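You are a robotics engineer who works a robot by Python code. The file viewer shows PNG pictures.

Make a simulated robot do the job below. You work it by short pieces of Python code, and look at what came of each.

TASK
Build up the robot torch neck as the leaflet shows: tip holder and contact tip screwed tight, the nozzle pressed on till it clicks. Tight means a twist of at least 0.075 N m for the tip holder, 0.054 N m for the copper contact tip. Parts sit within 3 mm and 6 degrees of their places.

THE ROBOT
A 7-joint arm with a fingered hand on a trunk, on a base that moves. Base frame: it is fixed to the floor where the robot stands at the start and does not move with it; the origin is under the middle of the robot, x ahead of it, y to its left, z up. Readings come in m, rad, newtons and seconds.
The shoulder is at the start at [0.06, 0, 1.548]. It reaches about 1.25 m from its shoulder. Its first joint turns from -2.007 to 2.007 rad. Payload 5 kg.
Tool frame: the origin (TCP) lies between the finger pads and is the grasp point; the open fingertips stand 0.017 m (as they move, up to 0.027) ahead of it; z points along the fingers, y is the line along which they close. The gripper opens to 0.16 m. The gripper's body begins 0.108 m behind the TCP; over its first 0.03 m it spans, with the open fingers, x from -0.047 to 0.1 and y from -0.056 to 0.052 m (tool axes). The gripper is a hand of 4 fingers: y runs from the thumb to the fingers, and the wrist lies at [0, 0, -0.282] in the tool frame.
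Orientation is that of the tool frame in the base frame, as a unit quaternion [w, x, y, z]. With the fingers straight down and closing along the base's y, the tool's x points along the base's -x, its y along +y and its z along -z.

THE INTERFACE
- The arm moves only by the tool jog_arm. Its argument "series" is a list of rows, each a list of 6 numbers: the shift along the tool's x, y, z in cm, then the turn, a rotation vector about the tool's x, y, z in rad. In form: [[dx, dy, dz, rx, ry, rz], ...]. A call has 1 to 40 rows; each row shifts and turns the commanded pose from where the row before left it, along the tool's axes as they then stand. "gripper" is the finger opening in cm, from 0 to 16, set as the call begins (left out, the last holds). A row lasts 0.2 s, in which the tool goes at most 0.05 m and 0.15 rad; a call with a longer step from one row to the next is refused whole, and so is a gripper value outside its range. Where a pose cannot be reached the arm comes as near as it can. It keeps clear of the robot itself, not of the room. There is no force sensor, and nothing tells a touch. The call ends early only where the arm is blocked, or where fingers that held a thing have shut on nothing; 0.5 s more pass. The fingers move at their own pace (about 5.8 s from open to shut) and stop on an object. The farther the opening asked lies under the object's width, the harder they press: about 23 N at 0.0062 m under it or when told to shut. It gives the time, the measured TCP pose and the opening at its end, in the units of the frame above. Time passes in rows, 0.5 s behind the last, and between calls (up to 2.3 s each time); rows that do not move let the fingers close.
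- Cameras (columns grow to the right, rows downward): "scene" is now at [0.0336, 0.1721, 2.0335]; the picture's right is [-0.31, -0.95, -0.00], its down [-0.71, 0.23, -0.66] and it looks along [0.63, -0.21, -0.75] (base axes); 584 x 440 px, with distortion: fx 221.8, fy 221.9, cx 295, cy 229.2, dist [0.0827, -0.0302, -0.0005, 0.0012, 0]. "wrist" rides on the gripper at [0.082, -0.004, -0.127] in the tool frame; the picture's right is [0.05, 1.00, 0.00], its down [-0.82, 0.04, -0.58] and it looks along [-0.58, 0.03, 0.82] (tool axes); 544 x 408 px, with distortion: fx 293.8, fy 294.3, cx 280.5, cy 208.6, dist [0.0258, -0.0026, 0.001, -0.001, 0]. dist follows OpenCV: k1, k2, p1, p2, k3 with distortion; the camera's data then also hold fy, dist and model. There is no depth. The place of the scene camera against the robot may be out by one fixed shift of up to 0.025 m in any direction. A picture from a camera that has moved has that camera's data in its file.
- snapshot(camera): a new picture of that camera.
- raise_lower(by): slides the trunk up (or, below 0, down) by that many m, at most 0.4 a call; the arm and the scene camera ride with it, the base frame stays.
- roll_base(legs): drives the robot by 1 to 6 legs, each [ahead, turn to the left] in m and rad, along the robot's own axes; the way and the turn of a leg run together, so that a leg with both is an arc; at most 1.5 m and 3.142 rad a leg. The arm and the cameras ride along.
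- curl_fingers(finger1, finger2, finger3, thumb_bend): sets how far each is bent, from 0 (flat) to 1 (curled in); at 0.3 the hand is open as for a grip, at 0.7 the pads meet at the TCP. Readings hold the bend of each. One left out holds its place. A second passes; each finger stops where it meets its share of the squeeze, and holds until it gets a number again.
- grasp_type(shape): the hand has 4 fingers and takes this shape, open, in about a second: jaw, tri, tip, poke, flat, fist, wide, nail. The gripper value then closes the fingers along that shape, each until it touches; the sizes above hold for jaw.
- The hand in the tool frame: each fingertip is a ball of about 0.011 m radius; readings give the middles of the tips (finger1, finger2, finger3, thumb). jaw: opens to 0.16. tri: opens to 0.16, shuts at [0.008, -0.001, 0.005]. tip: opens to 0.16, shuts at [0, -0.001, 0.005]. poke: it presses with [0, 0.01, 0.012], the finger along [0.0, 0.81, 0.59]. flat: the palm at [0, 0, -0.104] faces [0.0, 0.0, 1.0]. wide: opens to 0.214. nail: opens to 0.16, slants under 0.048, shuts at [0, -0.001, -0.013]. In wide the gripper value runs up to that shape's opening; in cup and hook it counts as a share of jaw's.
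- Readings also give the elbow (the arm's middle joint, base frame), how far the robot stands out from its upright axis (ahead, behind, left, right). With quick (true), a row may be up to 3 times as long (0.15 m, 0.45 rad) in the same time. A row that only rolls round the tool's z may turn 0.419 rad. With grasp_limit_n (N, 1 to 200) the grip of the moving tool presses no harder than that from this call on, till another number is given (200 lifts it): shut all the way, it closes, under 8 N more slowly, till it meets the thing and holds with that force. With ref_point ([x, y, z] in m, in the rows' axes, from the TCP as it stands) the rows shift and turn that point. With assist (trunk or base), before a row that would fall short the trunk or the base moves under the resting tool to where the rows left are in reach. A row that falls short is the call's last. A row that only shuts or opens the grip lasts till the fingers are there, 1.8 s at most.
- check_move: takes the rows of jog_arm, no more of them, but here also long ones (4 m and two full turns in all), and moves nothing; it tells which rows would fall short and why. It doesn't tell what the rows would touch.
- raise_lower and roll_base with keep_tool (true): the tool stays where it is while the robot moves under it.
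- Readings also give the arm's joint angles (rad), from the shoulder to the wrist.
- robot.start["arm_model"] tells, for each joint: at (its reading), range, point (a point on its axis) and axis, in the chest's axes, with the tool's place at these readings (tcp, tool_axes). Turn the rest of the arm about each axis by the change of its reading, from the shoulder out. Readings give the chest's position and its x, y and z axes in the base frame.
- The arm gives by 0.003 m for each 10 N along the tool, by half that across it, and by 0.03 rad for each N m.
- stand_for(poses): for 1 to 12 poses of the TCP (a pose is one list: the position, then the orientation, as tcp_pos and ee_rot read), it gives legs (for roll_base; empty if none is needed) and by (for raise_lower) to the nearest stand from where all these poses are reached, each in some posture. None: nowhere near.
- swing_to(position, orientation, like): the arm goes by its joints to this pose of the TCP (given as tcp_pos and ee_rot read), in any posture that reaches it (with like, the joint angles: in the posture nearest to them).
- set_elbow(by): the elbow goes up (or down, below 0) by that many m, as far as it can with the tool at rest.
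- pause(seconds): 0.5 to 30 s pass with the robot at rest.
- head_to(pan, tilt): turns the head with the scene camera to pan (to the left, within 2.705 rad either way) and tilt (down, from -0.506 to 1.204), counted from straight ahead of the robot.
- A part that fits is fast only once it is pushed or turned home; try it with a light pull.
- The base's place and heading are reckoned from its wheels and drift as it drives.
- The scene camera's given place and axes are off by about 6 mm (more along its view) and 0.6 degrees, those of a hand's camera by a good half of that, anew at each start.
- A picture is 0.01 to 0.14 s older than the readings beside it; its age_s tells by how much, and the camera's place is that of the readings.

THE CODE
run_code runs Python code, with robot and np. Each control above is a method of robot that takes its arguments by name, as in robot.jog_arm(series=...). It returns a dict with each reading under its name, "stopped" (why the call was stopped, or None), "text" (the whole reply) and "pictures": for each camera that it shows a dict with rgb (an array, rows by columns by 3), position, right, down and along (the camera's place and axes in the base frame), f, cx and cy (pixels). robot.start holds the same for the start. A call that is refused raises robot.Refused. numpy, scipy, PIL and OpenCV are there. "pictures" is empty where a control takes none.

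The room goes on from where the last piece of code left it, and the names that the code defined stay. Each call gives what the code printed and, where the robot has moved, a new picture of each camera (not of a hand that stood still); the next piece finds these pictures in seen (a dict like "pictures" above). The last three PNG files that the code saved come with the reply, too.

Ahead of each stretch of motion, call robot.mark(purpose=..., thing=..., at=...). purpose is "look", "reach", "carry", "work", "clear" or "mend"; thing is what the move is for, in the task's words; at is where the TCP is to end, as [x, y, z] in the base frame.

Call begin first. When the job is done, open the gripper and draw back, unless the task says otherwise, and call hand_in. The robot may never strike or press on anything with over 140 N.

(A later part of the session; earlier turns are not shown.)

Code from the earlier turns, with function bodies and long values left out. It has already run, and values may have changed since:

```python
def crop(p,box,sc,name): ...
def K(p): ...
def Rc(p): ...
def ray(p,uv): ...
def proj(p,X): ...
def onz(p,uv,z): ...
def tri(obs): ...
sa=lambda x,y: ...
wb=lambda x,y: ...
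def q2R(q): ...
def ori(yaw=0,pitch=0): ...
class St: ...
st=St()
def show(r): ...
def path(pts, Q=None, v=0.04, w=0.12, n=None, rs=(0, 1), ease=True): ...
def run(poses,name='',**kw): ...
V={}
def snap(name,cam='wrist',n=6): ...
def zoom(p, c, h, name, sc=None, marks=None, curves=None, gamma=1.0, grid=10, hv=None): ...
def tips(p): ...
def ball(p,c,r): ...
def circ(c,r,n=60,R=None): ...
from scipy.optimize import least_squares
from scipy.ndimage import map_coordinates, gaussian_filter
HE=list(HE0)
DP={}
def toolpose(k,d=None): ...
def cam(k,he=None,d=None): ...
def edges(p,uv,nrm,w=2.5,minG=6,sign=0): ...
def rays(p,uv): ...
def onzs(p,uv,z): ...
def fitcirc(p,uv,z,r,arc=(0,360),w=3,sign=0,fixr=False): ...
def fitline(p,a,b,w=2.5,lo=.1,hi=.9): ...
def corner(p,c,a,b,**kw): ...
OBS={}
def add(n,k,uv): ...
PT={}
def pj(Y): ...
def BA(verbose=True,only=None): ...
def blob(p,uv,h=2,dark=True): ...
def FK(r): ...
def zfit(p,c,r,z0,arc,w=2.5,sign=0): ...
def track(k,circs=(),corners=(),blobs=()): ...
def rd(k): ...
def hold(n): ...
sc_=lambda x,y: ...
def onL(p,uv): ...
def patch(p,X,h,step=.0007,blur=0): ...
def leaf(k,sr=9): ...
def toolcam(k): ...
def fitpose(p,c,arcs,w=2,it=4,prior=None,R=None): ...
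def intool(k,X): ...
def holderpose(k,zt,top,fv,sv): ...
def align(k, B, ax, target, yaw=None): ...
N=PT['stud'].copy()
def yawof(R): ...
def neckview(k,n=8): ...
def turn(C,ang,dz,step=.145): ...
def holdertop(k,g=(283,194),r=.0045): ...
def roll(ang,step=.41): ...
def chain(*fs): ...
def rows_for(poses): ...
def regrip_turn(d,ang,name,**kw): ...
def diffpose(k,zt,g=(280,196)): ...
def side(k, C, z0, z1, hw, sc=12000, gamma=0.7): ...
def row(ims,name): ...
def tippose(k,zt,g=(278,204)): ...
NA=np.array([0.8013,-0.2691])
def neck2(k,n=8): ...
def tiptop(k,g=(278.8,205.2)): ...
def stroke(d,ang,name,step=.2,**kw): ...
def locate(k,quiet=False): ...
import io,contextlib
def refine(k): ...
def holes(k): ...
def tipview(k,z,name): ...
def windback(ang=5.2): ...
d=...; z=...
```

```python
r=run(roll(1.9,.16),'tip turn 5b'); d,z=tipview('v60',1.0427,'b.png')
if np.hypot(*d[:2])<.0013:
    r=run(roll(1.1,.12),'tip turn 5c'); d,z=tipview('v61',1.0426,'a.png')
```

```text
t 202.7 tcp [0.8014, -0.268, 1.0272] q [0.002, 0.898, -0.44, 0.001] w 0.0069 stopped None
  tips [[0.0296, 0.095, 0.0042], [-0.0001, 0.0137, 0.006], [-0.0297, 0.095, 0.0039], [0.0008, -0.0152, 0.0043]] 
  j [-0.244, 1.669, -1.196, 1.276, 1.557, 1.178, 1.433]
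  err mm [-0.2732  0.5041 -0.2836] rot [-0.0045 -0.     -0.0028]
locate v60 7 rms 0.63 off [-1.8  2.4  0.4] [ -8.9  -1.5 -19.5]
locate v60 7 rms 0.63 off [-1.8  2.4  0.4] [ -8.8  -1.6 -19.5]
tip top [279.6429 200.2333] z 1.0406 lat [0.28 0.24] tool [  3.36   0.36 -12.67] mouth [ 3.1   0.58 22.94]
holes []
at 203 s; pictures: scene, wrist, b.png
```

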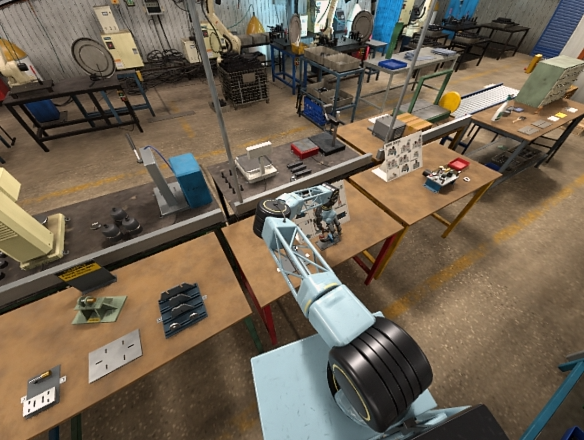

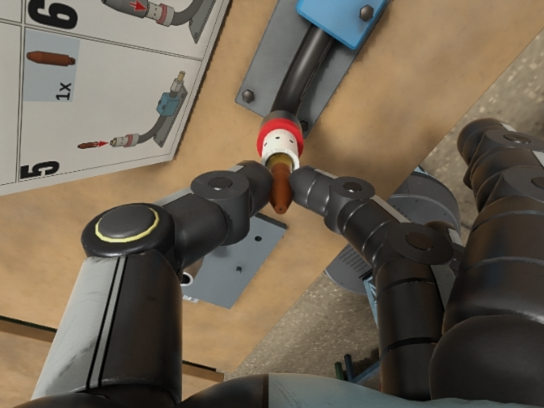

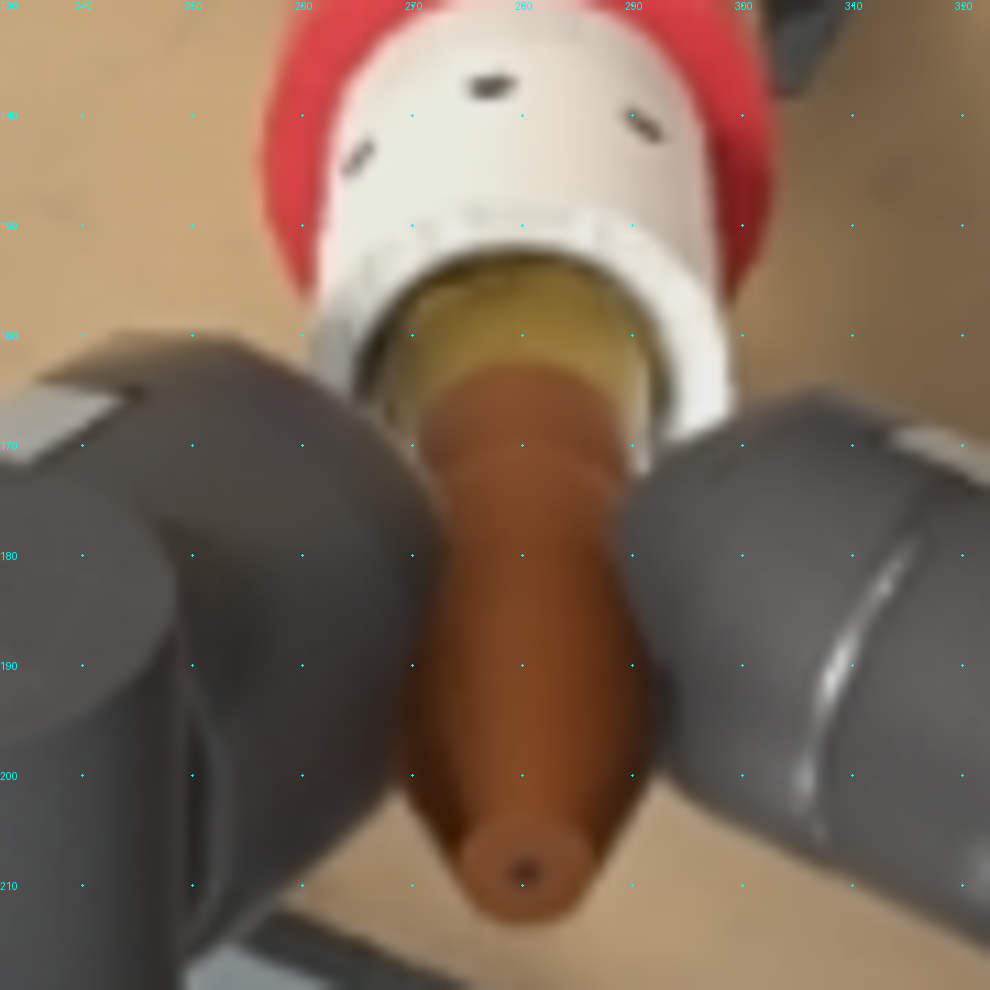

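```python
for n in OBS: OBS[n].pop('v60',None)
r=run(roll(1.1,.12),'tip turn 5c'); d,z=tipview('v61',1.0426,'a.png')
print(st.r['chest axes'])
```

```text
t 205.1 tcp [0.802, -0.2664, 1.0273] q [0.0, -0.536, 0.844, 0.001] w 0.007 stopped None
  tips [[0.0296, 0.095, 0.0042], [-0.0002, 0.0128, 0.0056], [-0.0297, 0.095, 0.0039], [0.0008, -0.0152, 0.0043]] 
  j [-0.241, 1.672, -1.197, 1.269, 1.557, 1.189, 2.538]
  err mm [ 0.3268  2.1041 -0.1836] rot [ 0.0017  0.0011 -0.0016]
locate v61 7 rms 0.05 off [0.8 1.2 0.2] [1.6 1.4 0.8]
locate v61 7 rms 0.05 off [0.8 1.2 0.2] [1.7 1.4 0.7]
tip top [280.5133 204.8477] z 1.0423 lat [-0.49  0.2 ] tool [  2.08   0.84 -14.62] mouth [ 2.09  0.23 22.72]
holes [[793.47, -277.63]]
[[1.0, 0.0003, -0.0004], [-0.0003, 1.0, -0.0001], [0.0004, 0.0001, 1.0]]
at 205 s; pictures: scene, wrist, a.png
```

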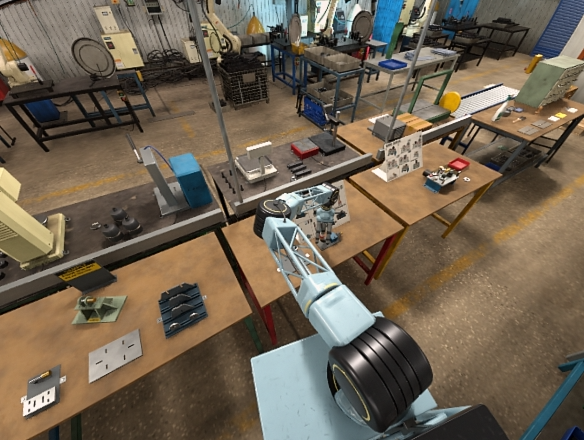

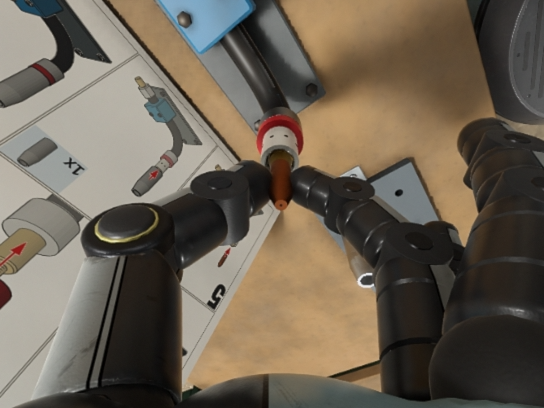

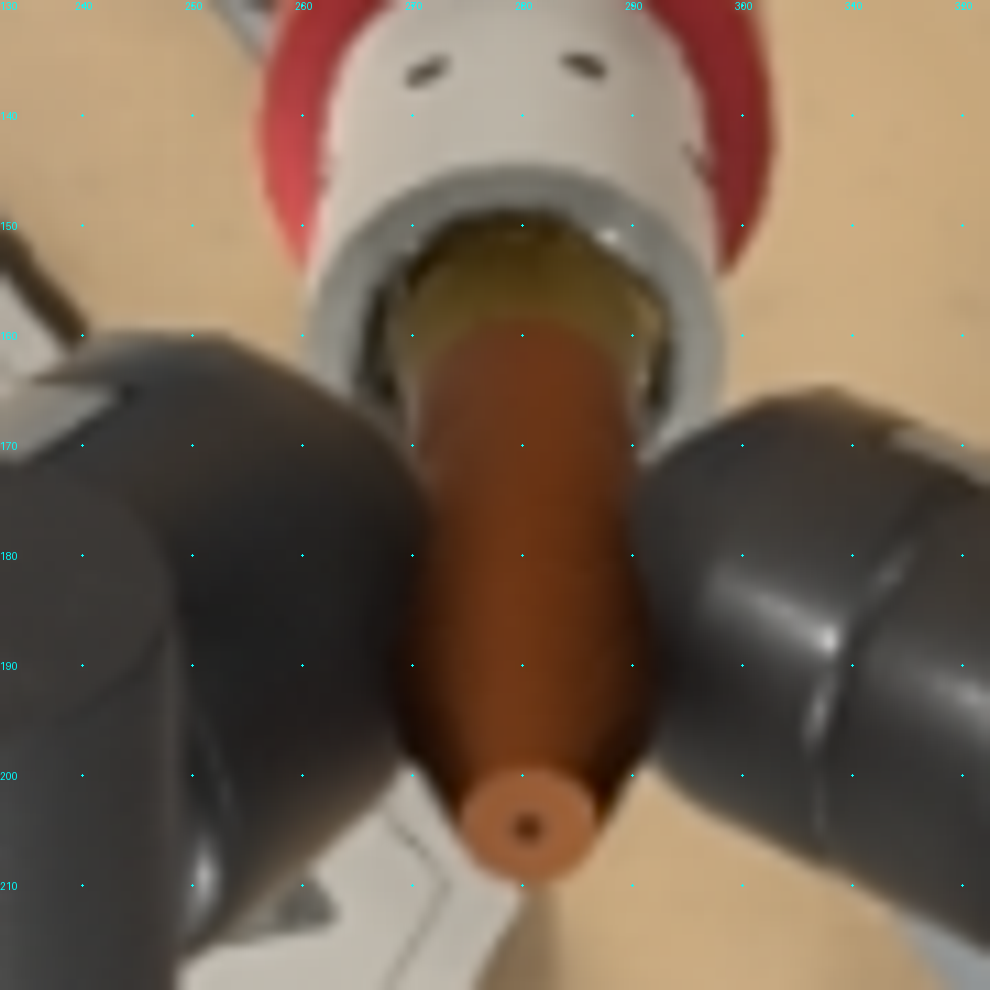

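```python
windback(); d,z=tipview('v62',1.0425,'b.png')
if np.hypot(*d[:2])<.002:
    t=st.p+st.R.apply([d[0],d[1]-.0002,0])
    r=run(chain(lambda:[(t,st.R)],lambda:hold(4),lambda:roll(.4,.07)),'tip tight',gripper=0,grasp_limit_n=23); d,z=tipview('v63',1.0425,'a.png')
```

```text
t 210.1 tcp [0.8018, -0.2682, 1.0287] q [-0.001, -0.026, 1.0, 0.001] w 0.0213 stopped None
  tips [[0.0304, 0.1238, -0.0147], [-0.0008, 0.0206, 0.0062], [-0.0301, 0.1244, -0.0148], [0.0007, -0.0237, 0.0037]] 
  j [-0.239, 1.665, -1.19, 1.272, 1.552, 1.183, -2.672]
  err mm [0.1268 0.3041 1.2164] rot [0.0019 0.002  0.002 ]
locate v62 12 rms 0.13 off [-0.4 -0.   1.6] [1.5 1.2 3.2]
locate v62 12 rms 0.13 off [-0.4 -0.   1.6] [1.5 1.2 3.2]
tip top [278.0257 206.9464] z 1.0426 lat [-0.03  0.3 ] tool [  0.04  -0.24 -13.5 ] mouth [-0.02 -0.6  24.1 ]
holes [[790.21, -269.76]]
t 213.5 tcp [0.8029, -0.27, 1.0288] q [0.001, 0.175, 0.985, 0.0] w 0.0049 stopped None
  tips [[0.0304, 0.0949, 0.0037], [0.0005, 0.013, 0.0068], [-0.0303, 0.0953, 0.0043], [0.0, -0.016, 0.0037]] 
  j [-0.241, 1.672, -1.201, 1.272, 1.56, 1.185, -2.267]
  err mm [ 1.1924 -0.7282  1.3164] rot [-0.0003 -0.002  -0.0017]
locate v63 11 rms 0.07 off [ 0.7 -0.8  1.1] [ 2.2 -2.  11.4]
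locate v63 11 rms 0.07 off [ 0.7 -0.8  1.1] [ 2.2 -2.  11.4]
tip top [280.4813 204.9434] z 1.0422 lat [0.06 0.22] tool [  1.36   0.86 -13.66] mouth [ 1.39  0.53 23.59]
holes [[793.15, -261.26], [790.12, -269.7]]
at 213 s; pictures: scene, wrist, b.png, a.png
```

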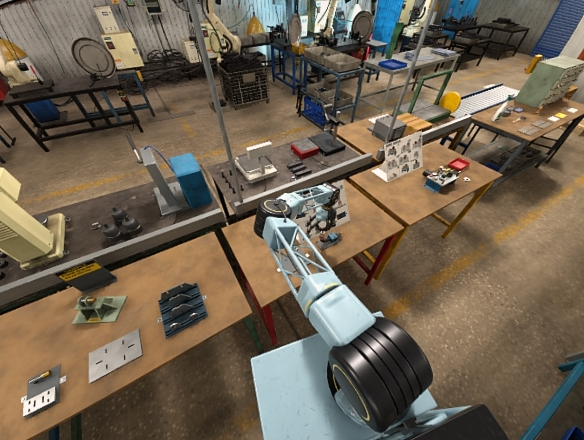

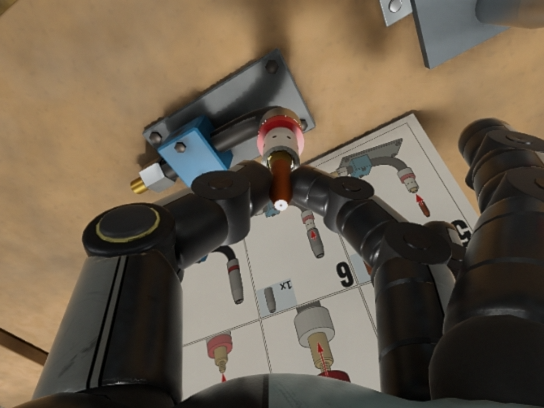

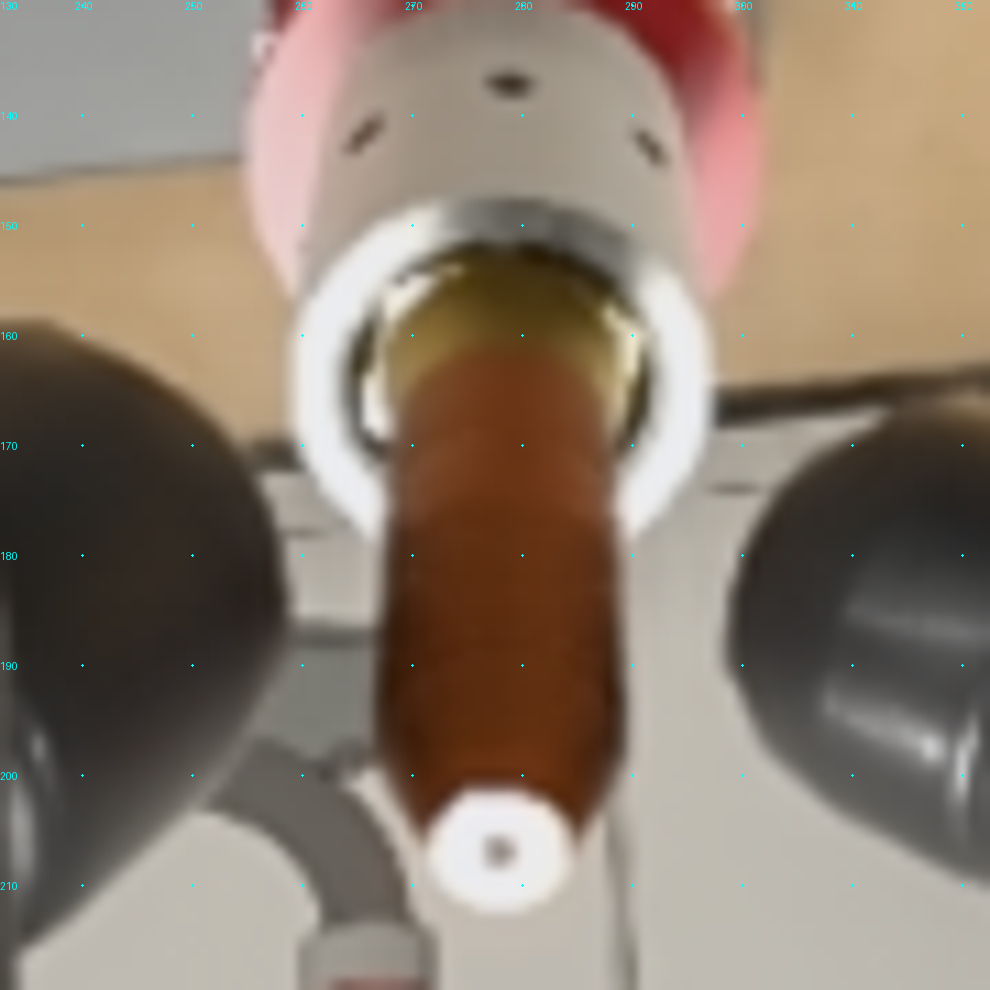

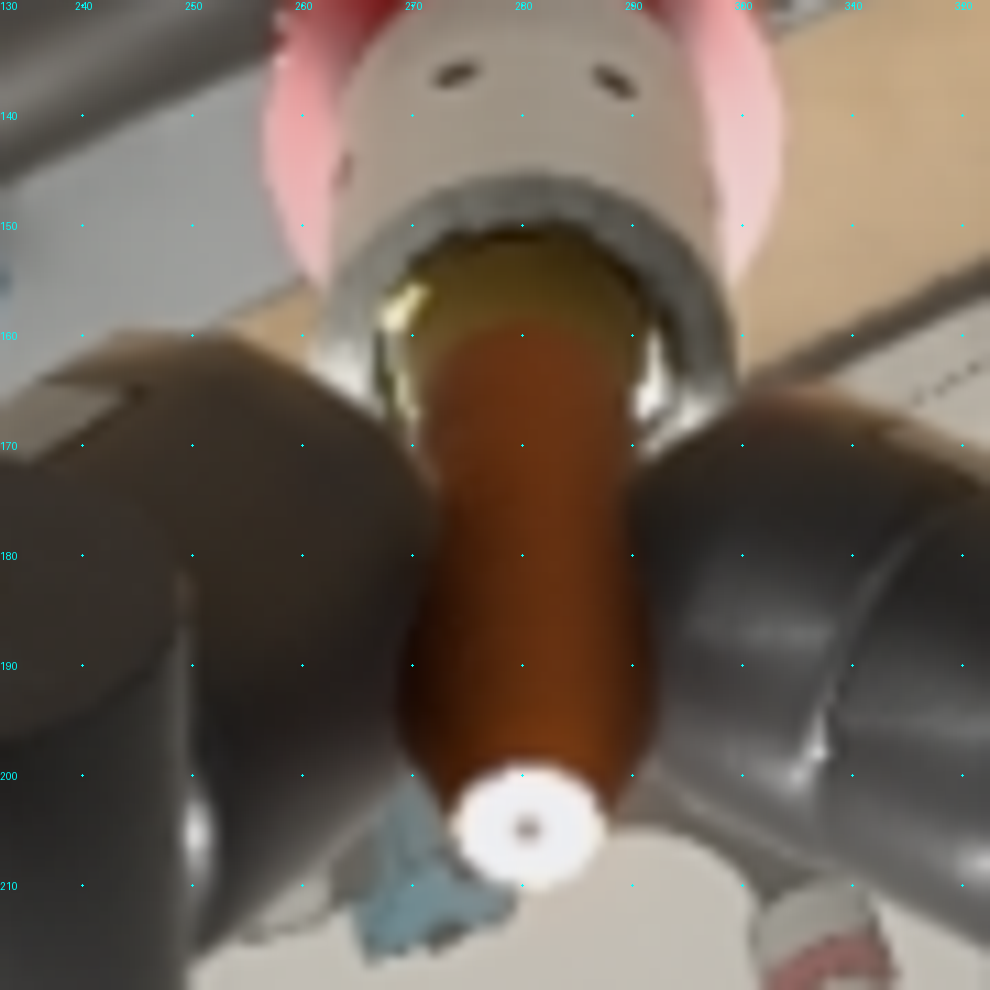

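```python
Z=PT['nozI'].copy()
robot.mark(purpose='clear',thing='contact tip',at=[N[0],N[1],1.08])
p0=st.p.copy()
r=run(hold(1),'release',gripper=2.4,grasp_limit_n=200)
robot.mark(purpose='reach',thing='nozzle',at=[Z[0],Z[1],0.919])
P=path([p0+[0,0,.05],p0+[-.005,.03,.068],[Z[0],Z[1]-.015,1.07],[Z[0],Z[1],1.02],[Z[0],Z[1],.972]],ori(-.35,0),v=.028)
print(len(P),robot.check_move(series=rows_for(P))['text'])
r=run(P,'over nozzle',gripper=4.4)
p=snap('v64',n=8); zoom(p,(280,165),55,'a.png',gamma=.7)
leaf('v64',14); track('v64',[('nozI',.0082,1)]); locate('v64'); track('v64',[('nozI',.0082,1)],[('plBR','plFR',.3,'plBL',.12),('plBL','plFL',.3,'plBR',.2)]); locate('v64'); print(intool('v64',PT['nozI'])*1e3,intool('v64',PT['nozI']-[0,0,.033])*1e3)
```

```text
t 215.6 tcp [0.8019, -0.269, 1.0274] q [0.0, 0.175, 0.985, -0.002] w 0.0258 stopped None
  tips [[0.0299, 0.1251, -0.0145], [-0.0002, 0.0228, 0.0055], [-0.0293, 0.1255, -0.0153], [0.0004, -0.025, 0.004]] 
  j [-0.243, 1.674, -1.201, 1.272, 1.56, 1.185, -2.265]
  err mm [ 0.1924  0.2718 -0.0836] rot [-0.0039  0.0007 -0.0017]
14 every row is in reach
fingertips at the last pose, as now bent (base frame): [[0.79, 0.043, 0.988], [0.783, -0.064, 0.966], [0.846, 0.022, 0.987], [0.767, -0.109, 0.968]]
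t 218.9 tcp [0.7732, -0.0853, 0.9725] q [0.0, 0.175, 0.985, -0.002] w 0.0448 stopped None
  tips [[0.0299, 0.1251, -0.0145], [-0.0003, 0.0319, 0.0055], [-0.0293, 0.1255, -0.0153], [0.0006, -0.0352, 0.0042]] 
  j [-0.541, 1.689, -1.1, 1.445, 1.637, 1.087, -2.168]
  err mm [-2.8912 -0.4979  0.5   ] rot [-0.0039  0.0007 -0.0017]
leaf v64 6
nozI {'c': array([ 0.7751, -0.0849,  0.9467]), 'r': np.float64(0.00836), 'uv': array([280.792 , 171.1256]), 'rms': 0.11, 'n': 60}
locate v64 7 rms 0.67 off [-1.5 -0.5 -0.3] [-5.7  2.3 -2.2]
nozI {'c': array([ 0.776 , -0.0847,  0.9467]), 'r': np.float64(0.00831), 'uv': array([280.79  , 171.1246]), 'rms': 0.11, 'n': 60}
plBR [239.3731 179.7678] [-2.5174  0.547 ]
plBL [451.5627  70.4042] [-0.4231  0.1728]
locate v64 9 rms 0.83 off [-1.7 -0.4 -0.2] [-4.4  1.8 -2.2]
[-1.4435  1.0768 25.0652] [-1.4485  1.2338 58.0648]
at 219 s; pictures: scene, wrist, a.png
```

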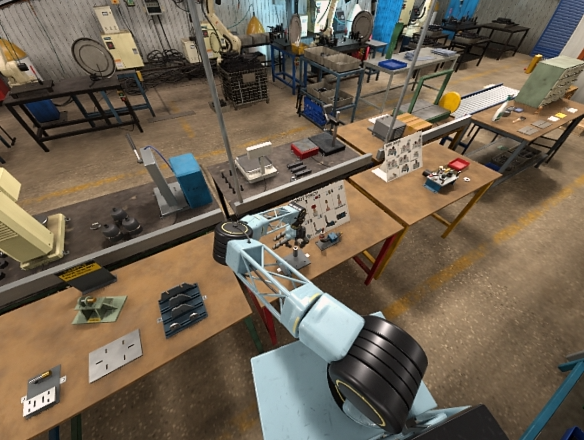

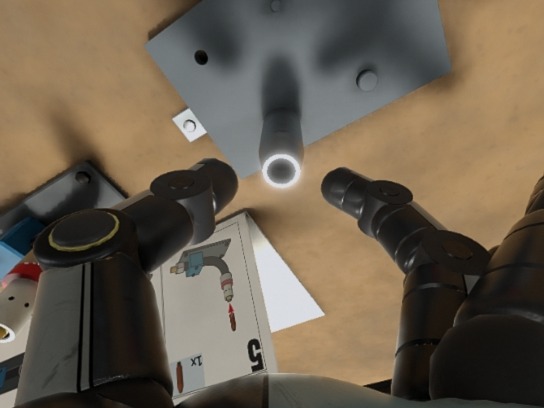

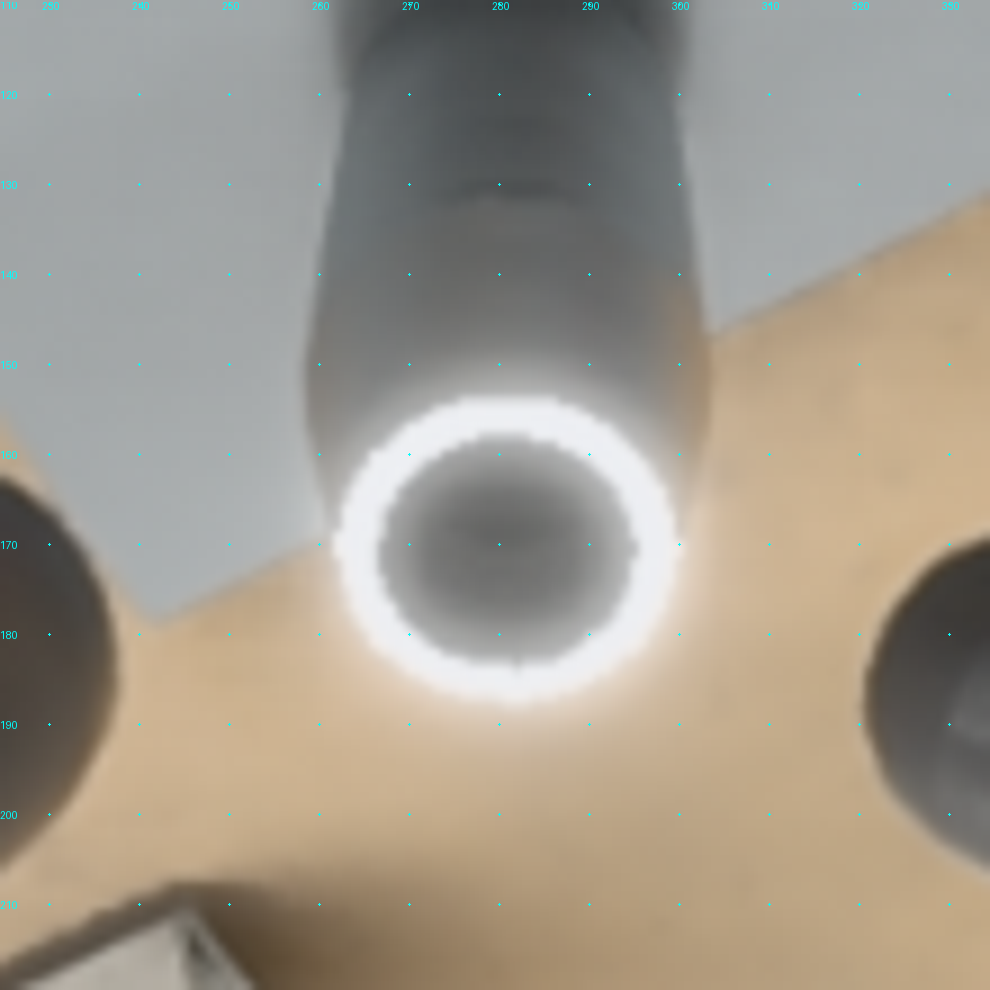

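```python
for n in OBS:
    if n[0]=='_' or n=='plBR': OBS[n].pop('v64',None)
t=st.p+st.R.apply([-.0011,.0008,0]); t[2]=.9185
r=run(path([t+[0,0,.025],t],v=.016),'noz down',gripper=3.8)
p=snap('v65',n=8)
f=fitcirc(cam('v65'),proj(cam('v65'),PT['nozI'])[0],PT['nozI'][2],.0083,w=4,sign=1);print(f);add('nozI','v65',f['uv']);locate('v65')
track('v65',[('nozI',.0083,1)],[('plFR','plFL',.2,'plBR',.3),('plBL','plFL',.3,'plBR',.2)]); locate('v65'); d=intool('v65',PT['nozI']-[0,0,.033]); print(intool('v65',PT['nozI'])*1e3,d*1e3)
zoom(p,(280,185),65,'a.png',gamma=.7)
```

```text
t 220.2 tcp [0.7755, -0.0849, 0.9199] q [-0.001, 0.175, 0.985, -0.002] w 0.0369 stopped None
  tips [[0.0299, 0.1251, -0.0145], [-0.0006, 0.0294, 0.0061], [-0.0293, 0.1255, -0.0153], [-0.0002, -0.0307, 0.0035]] 
  j [-0.517, 1.759, -1.072, 1.363, 1.667, 1.049, -2.14]
  err mm [-1.8988 -0.4722  1.4   ] rot [-0.0036  0.0027 -0.0017]
{'c': array([ 0.7751, -0.0852,  0.9467]), 'r': np.float64(0.00837), 'uv': array([277.0311, 223.8196]), 'rms': 0.066, 'n': 59}
locate v65 1 rms 0.0 off [-1.2  0.1  1.8] [-3.7  2.8 -1.5]
nozI {'c': array([ 0.7761, -0.0848,  0.9467]), 'r': np.float64(0.0084), 'uv': array([277.0309, 223.8196]), 'rms': 0.066, 'n': 59}
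plFR [101.7985  54.1474] [-0.5061 -0.0684]
plBL [493.0931  85.1059] [ 0.4518 -0.2935]
locate v65 3 rms 0.05 off [-1.   0.   1.4] [-3.2  3.5 -2.3]
[  0.2292  -0.5824 -26.791 ] [ 0.1571 -0.442   6.2086]
at 220 s; pictures: scene, wrist, a.png
```

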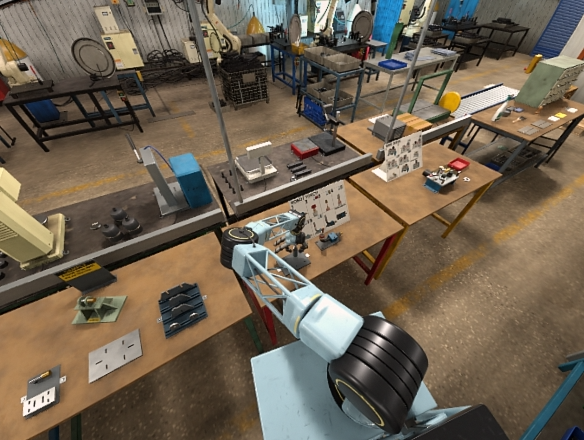

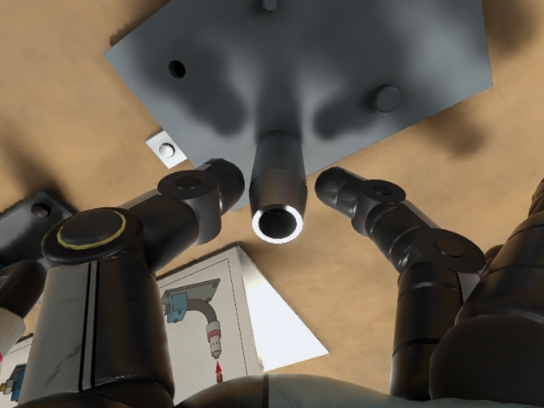

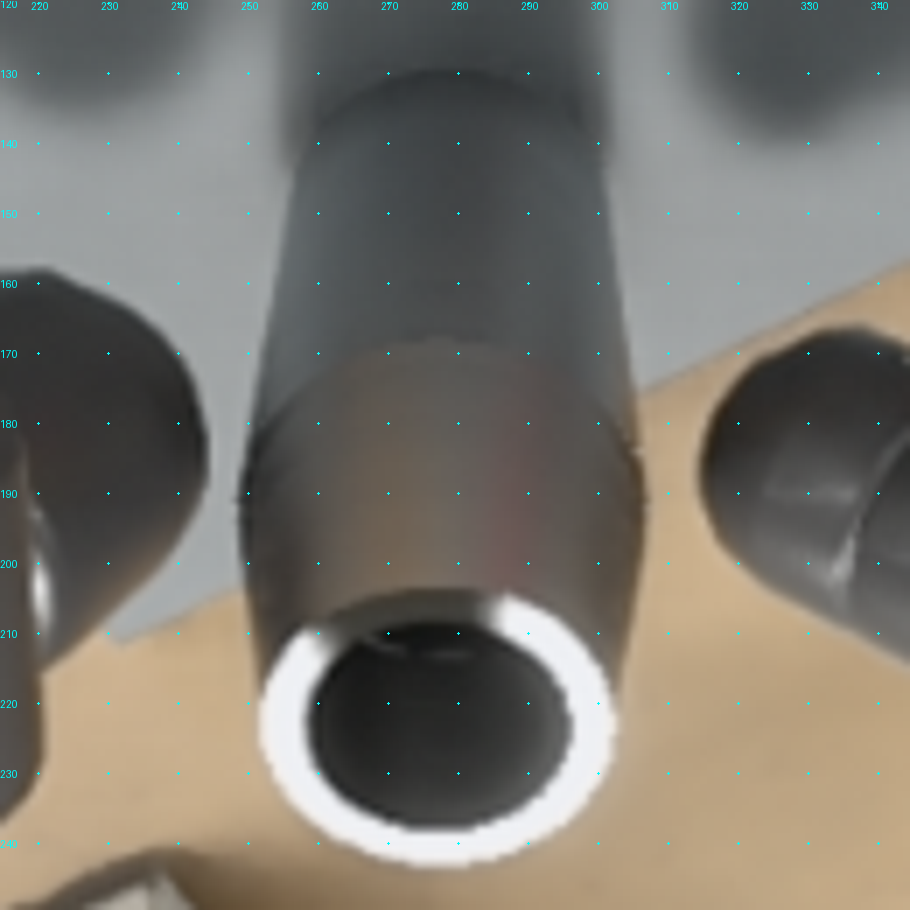

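```python
t=st.p+st.R.apply([.0001,-.0005,.003])
r=run([(t,st.R),(t,st.R),(t,st.R)],'noz close',gripper=0,grasp_limit_n=7.5)
p=snap('v66',n=8); track('v66',[],[('plFR','plFL',.2,'plBR',.3),('plBL','plFL',.3,'plBR',.2)]); locate('v66'); zt=intool('v66',PT['nozI'])[2]; print(intool('v66',PT['nozI'])*1e3)
tc=toolcam('v66'); f=fitcirc(tc,proj(tc,[0,0,zt])[0],zt,.0084,w=4,sign=1);print(f); zoom(p,(280,185),65,'b.png',gamma=.7)
if .022<r['width']<.031 and np.hypot(*f['c'][:2])<.003:
    robot.mark(purpose='carry',thing='nozzle',at=[N[0],N[1],1.016])
    p0=st.p.copy()
    P=chain(lambda:[(p0+[0,0,d],st.R) for d in [0,.002,.007,.015,.027]],lambda:path([p0+[0,0,.10],p0+[0.002,-0.015,.205],[N[0]-.003,N[1]+.02,1.128],[N[0]+.0008,N[1],1.118],[N[0]+.0008,N[1],1.098]],v=.026))
    r=run(P,'noz carry',gripper=0,grasp_limit_n=13)
    snap('v67',n=10); refine('v67'); refine('v67'); zoom(cam('v67'),(280,165),85,'a.png',gamma=.7,sc=6)
```

```text
t 221.2 tcp [0.7766, -0.085, 0.9165] q [0.0, 0.175, 0.985, -0.002] w 0.0254 stopped None
  tips [[0.0298, 0.1223, -0.0112], [0.0002, 0.0227, 0.0065], [-0.0295, 0.1214, -0.012], [-0.0008, -0.0243, 0.0044]] 
  j [-0.513, 1.761, -1.07, 1.36, 1.669, 1.044, -2.142]
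  err mm [-0.5334 -0.1368  1.    ] rot [-0.0039  0.0007 -0.0017]
plFR [101.1771  54.3237] [2.1316 0.3649]
plBL [499.8439  85.8542] [1.7689 0.1281]
locate v66 2 rms 0.0 off [-0.9 -1.   1.1] [-4.3  0.9 -2.1]
[  0.453   0.872 -30.168]
{'c': array([ 0.0006,  0.001 , -0.0302]), 'r': np.float64(0.00841), 'uv': array([280.6339, 228.2555]), 'rms': 0.069, 'n': 60}
t 226.0 tcp [0.8025, -0.2696, 1.0977] q [-0.001, 0.175, 0.985, -0.002] w 0.024 stopped None
  tips [[0.0305, 0.0935, 0.0041], [0.0005, 0.0224, 0.0062], [-0.0304, 0.0952, 0.0053], [-0.0006, -0.0243, 0.0037]] 
  j [-0.267, 1.587, -1.232, 1.339, 1.503, 1.237, -2.283]
  err mm [ 0.2973 -0.7229 -0.3   ] rot [-0.0036  0.0027 -0.0017]
locate v67 13 rms 0.23 off [-0.4 -0.5  0.6] [-1.   4.3 -0.4]
locate v67 13 rms 0.24 off [-0.4 -0.5  0.6] [-1.   4.3 -0.4]
at 226 s; pictures: scene, wrist, b.png, a.png
```

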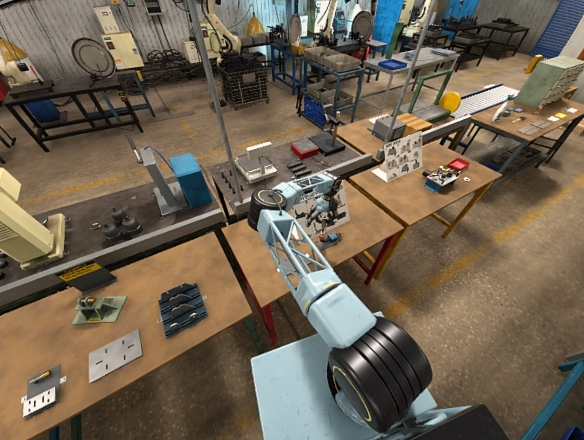

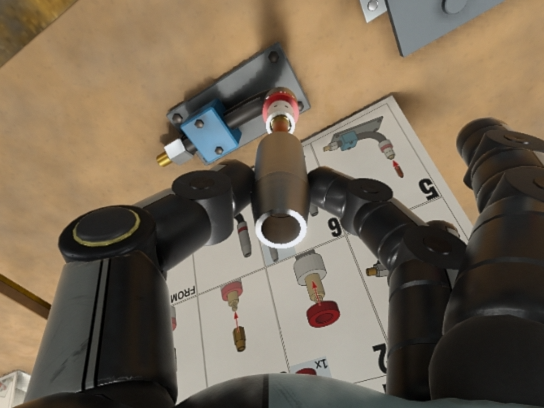

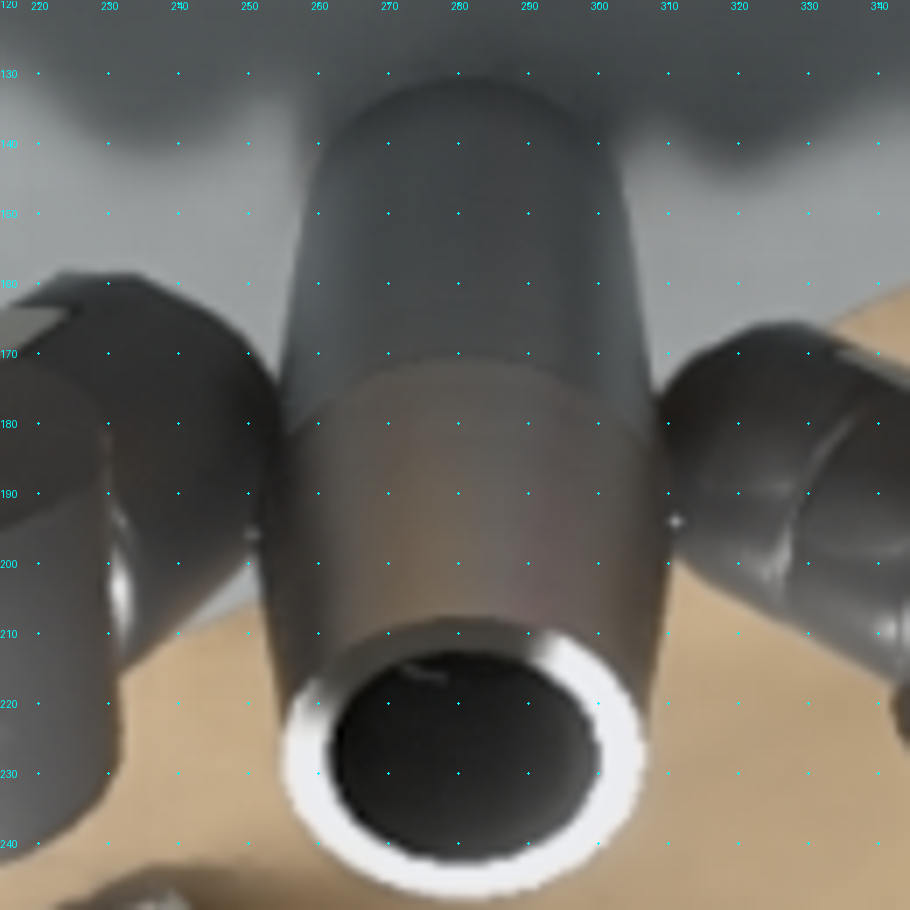

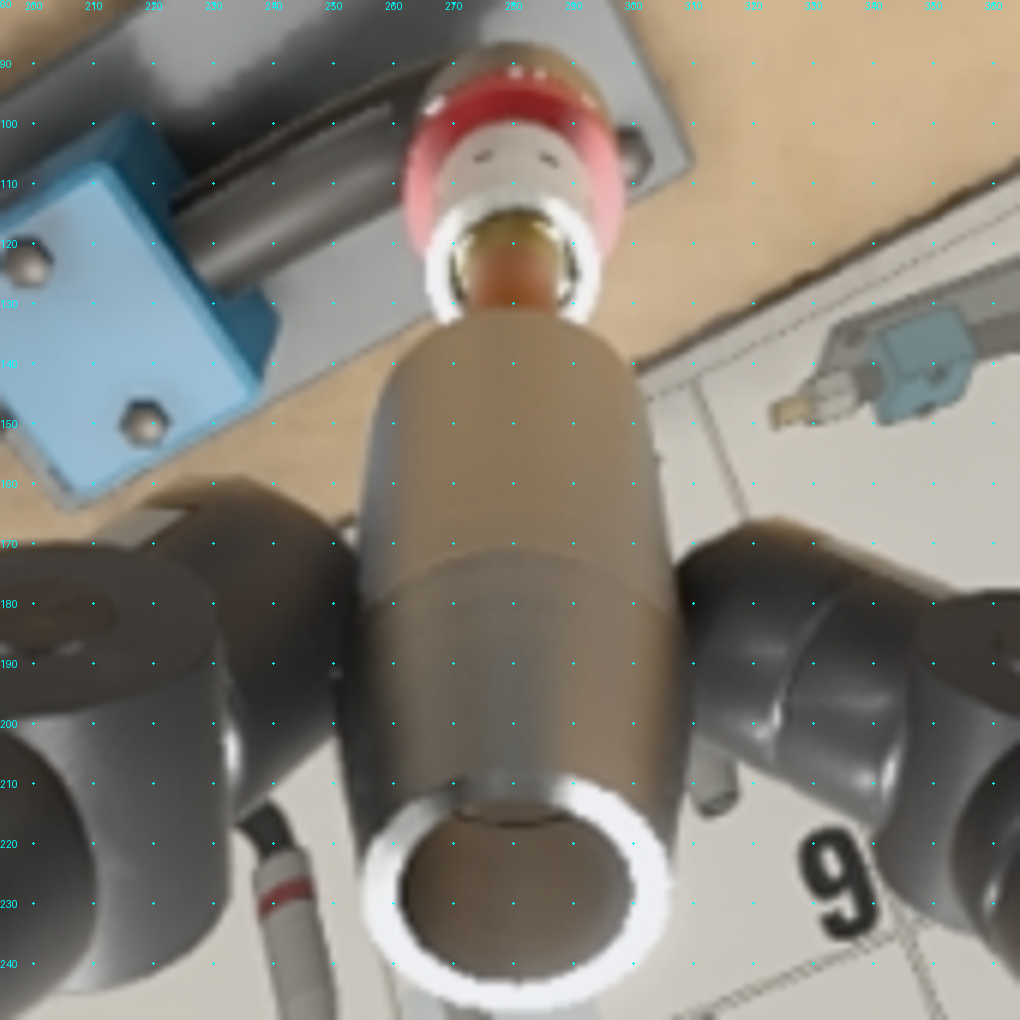

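```python
LN=PT['nozI'][2]-PT['plFL'][2];print(LN)
def nozpose(k,zt):
    tc=toolcam(k); a=fitcirc(tc,proj(tc,[.0005,.0008,zt])[0],zt,.0084,w=3,sign=1)
    b=fitcirc(tc,proj(tc,a['c']+[0,0,LN])[0],zt+LN,.0148,w=2.5,arc=(-85,85),fixr=True)
    print(k,'top',a['c']*1e3,a['r'],a['uv'],'bot',b['c']*1e3,b['rms'],b['n'],'axis',(b['c']-a['c'])/LN); return a['c'],b['c']
nozpose('v65',intool('v65',PT['nozI'])[2]);print(intool('v65',PT['nozI']-[0,0,LN])*1e3)
zt=-.0304; T,B=nozpose('v67',zt)
print(intool('v67',np.r_[NA,1.05])*1e3,intool('v67',np.r_[NA,.998])*1e3)
if np.hypot(*(B-T)[:2])<.002:
    t,Q=align('v67',B,B-T,np.r_[NA,1.002])
    r=run(path([t+[0,0,.03],t],Q,n=5,rs=(0,.5)),'noz over')
    snap('v68',n=10); leaf('v68',14);locate('v68');leaf('v68');locate('v68'); zoom(cam('v68'),(280,165),85,'a.png',gamma=.7,sc=6)
    T,B=nozpose('v68',zt); print(intool('v68',np.r_[NA,1.078])*1e3,intool('v68',np.r_[NA,.998])*1e3)
```

```text
0.07656100770755303
v65 top [  0.2698  -0.5765 -26.791 ] 0.00837 [277.0433 223.835 ] bot [ 0.052  -0.3583 49.77  ] 0.191 35 axis [-0.0028  0.0029  1.    ]
[ 0.0619 -0.2566 49.7691]
v67 top [  0.5485   0.8577 -30.4   ] 0.00843 [280.3253 228.6921] bot [ 0.3863  0.4265 46.161 ] 0.155 57 axis [-0.0021 -0.0056  1.    ]
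[ 0.3648  0.2103 48.6464] [  0.17     0.3345 100.6459]
t 227.5 tcp [0.8015, -0.2693, 1.0477] q [0.0, 0.174, 0.985, 0.003] w 0.024 stopped None
  tips [[0.0305, 0.0935, 0.0041], [0.0005, 0.0224, 0.0062], [-0.0304, 0.0952, 0.0053], [-0.0006, -0.0243, 0.0037]] 
  j [-0.244, 1.649, -1.208, 1.29, 1.55, 1.204, -2.276]
  err mm [-0.4402  0.1119  0.1882] rot [-0.0011  0.0032  0.0003]
leaf v68 13
locate v68 13 rms 0.16 off [ 0.5 -0.7  1.2] [-2.1  2.8 -2.1]
leaf v68 13
locate v68 13 rms 0.16 off [ 0.5 -0.7  1.2] [-2.2  2.8 -2.1]
v68 top [  0.5929   0.8687 -30.4   ] 0.00842 [280.3564 228.6125] bot [ 0.305   0.4184 46.161 ] 0.09 60 axis [-0.0038 -0.0059  1.    ]
[  1.4462   0.6881 -29.2923] [ 1.4288  0.2839 50.7067]
at 227 s; pictures: scene, wrist, a.png
```

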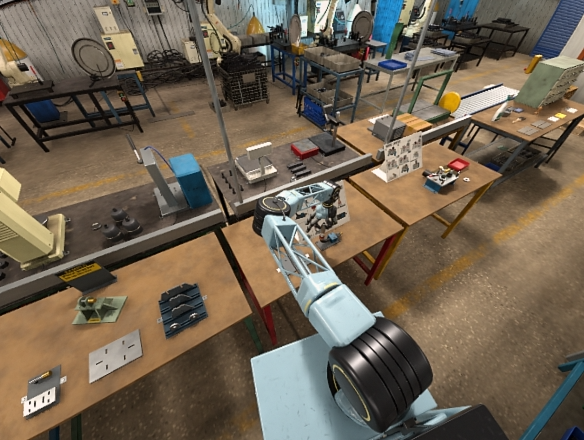

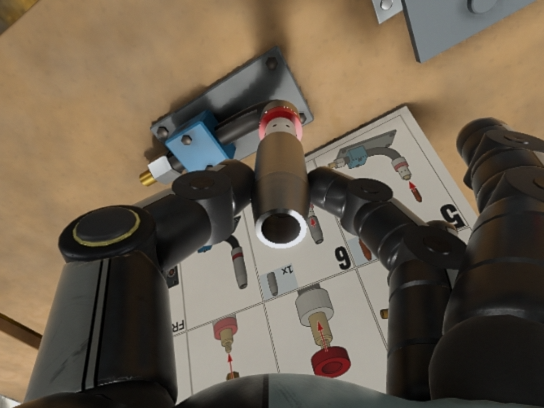

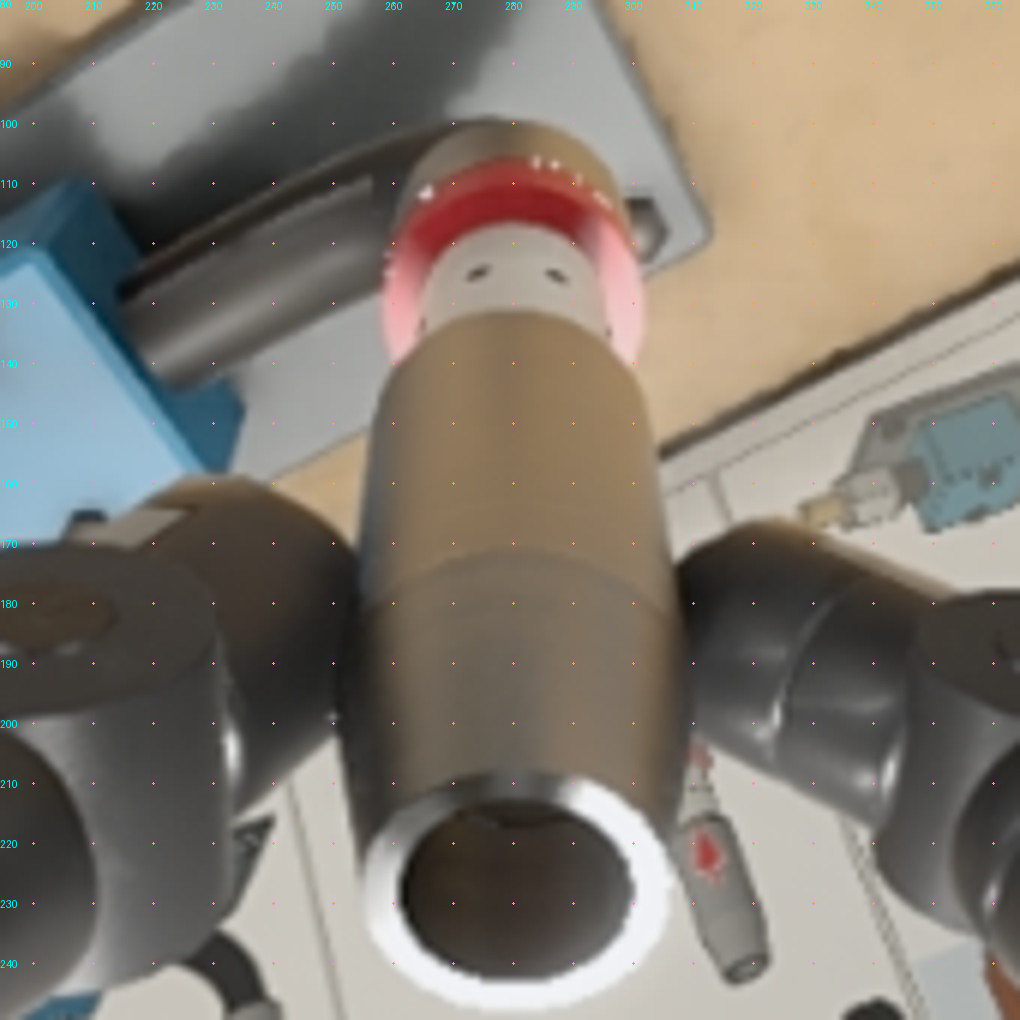

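```python
refine('v68'); d=intool('v68',np.r_[NA,.998])-B; print(d*1e3,holes('v68'))
p0=st.p+st.R.apply([.85*d[0],d[1],0]);p0[2]=st.p[2]
r=run([(p0+[0,0,-x],st.R) for x in [.0015,.0035,.0055,.008,.011,.014]],'noz in')
def nozview(k,name='a.png'):
    snap(k,n=10); leaf(k,14);locate(k,True);leaf(k);locate(k); zoom(cam(k),(280,175),80,name,gamma=.7,sc=6)
    T,B=nozpose(k,zt); p=cam(k); o,dd=ray(p,proj(toolcam(k),T)[0]); X=o+dd*((NA-o[:2])@dd[:2])/(dd[:2]@dd[:2])
    print('ring in tool',intool(k,np.r_[NA,PT['ringN'][2]])*1e3,'nozzle top z',X[2].round(4),'tcp z',toolpose(k)[0][2].round(4),'cmd',st.p[2].round(4))
nozview('v69')
```

```text
locate v68 14 rms 0.17 off [ 0.4 -0.9  1.2] [-1.5  2.  -1.2]
[1.0542 0.0682 4.5318] [[790.12, -269.69]]
t 229.1 tcp [0.8008, -0.268, 1.0332] q [0.0, 0.174, 0.985, 0.003] w 0.024 stopped None
  tips [[0.0305, 0.0935, 0.0041], [0.0005, 0.0224, 0.0062], [-0.0304, 0.0952, 0.0053], [-0.0006, -0.0243, 0.0037]] 
  j [-0.241, 1.662, -1.192, 1.279, 1.553, 1.185, -2.274]
  err mm [-0.3219  1.0406 -0.3118] rot [-0.0011  0.0032  0.0003]
leaf v69 12
leaf v69 12
locate v69 12 rms 0.09 off [-0.7 -0.1  0.6] [-2.3  3.3 -2. ]
v69 top [  0.8386   0.9139 -30.4   ] 0.00844 [280.4927 228.1705] bot [ 0.1213  0.4023 46.161 ] 0.169 57 axis [-0.0094 -0.0067  1.    ]
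ring in tool [-0.8858  0.0283 65.9866] nozzle top z 1.0625 tcp z 1.0341 cmd 1.0335
at 229 s; pictures: scene, wrist, a.png
```

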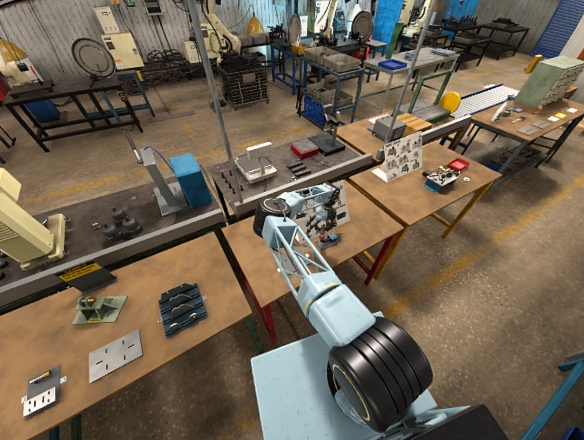

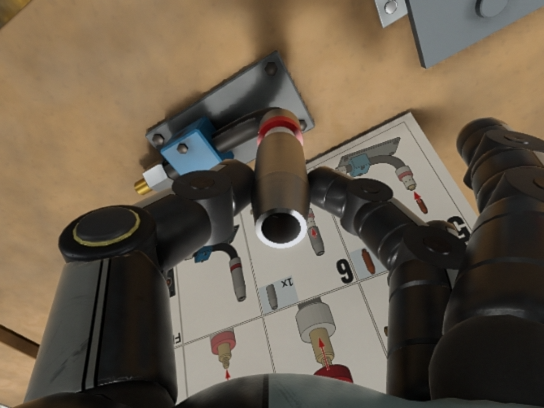

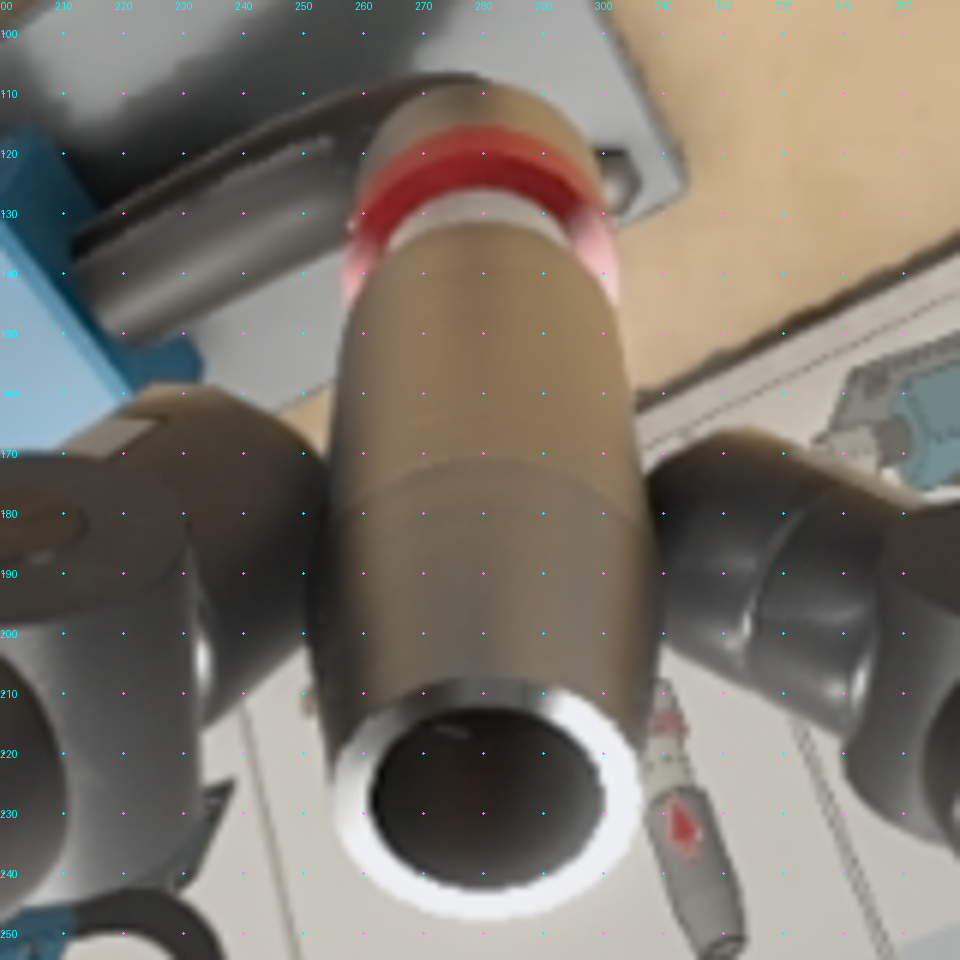

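```python
robot.mark(purpose='work',thing='nozzle',at=[N[0],N[1],1.014])
p0=st.p+st.R.apply([-.0006,-.0002,0]);p0[2]=st.p[2]
r=run([(p0+[0,0,-x],st.R) for x in [.002,.006,.010,.014,.017,.0195,.0215,.023]],'noz press',gripper=0,grasp_limit_n=23)
nozview('v70')
```

```text
t 230.8 tcp [0.7999, -0.2697, 1.0168] q [0.002, 0.174, 0.985, 0.002] w 0.0248 stopped None
  tips [[0.0305, 0.0935, 0.0041], [0.0, 0.0232, 0.006], [-0.0304, 0.0937, 0.004], [-0.0001, -0.0225, 0.0035]] 
  j [-0.232, 1.682, -1.187, 1.258, 1.567, 1.173, -2.267]
  err mm [-1.7169 -0.2658  6.2882] rot [-0.0037 -0.0004  0.0003]
leaf v70 12
leaf v70 11
locate v70 12 rms 0.06 off [-0.1 -0.1  7. ] [-3.7 -0.7 -1.1]
v70 top [  0.0864   2.3096 -30.4   ] 0.0095 [283.6411 229.6725] bot [ 0.2499  0.1772 46.161 ] 0.208 57 axis [ 0.0021 -0.0279  1.    ]
ring in tool [ 0.5566  0.048  49.3686] nozzle top z 1.0483 tcp z 1.0175 cmd 1.0105
at 231 s; pictures: scene, wrist, a.png
```

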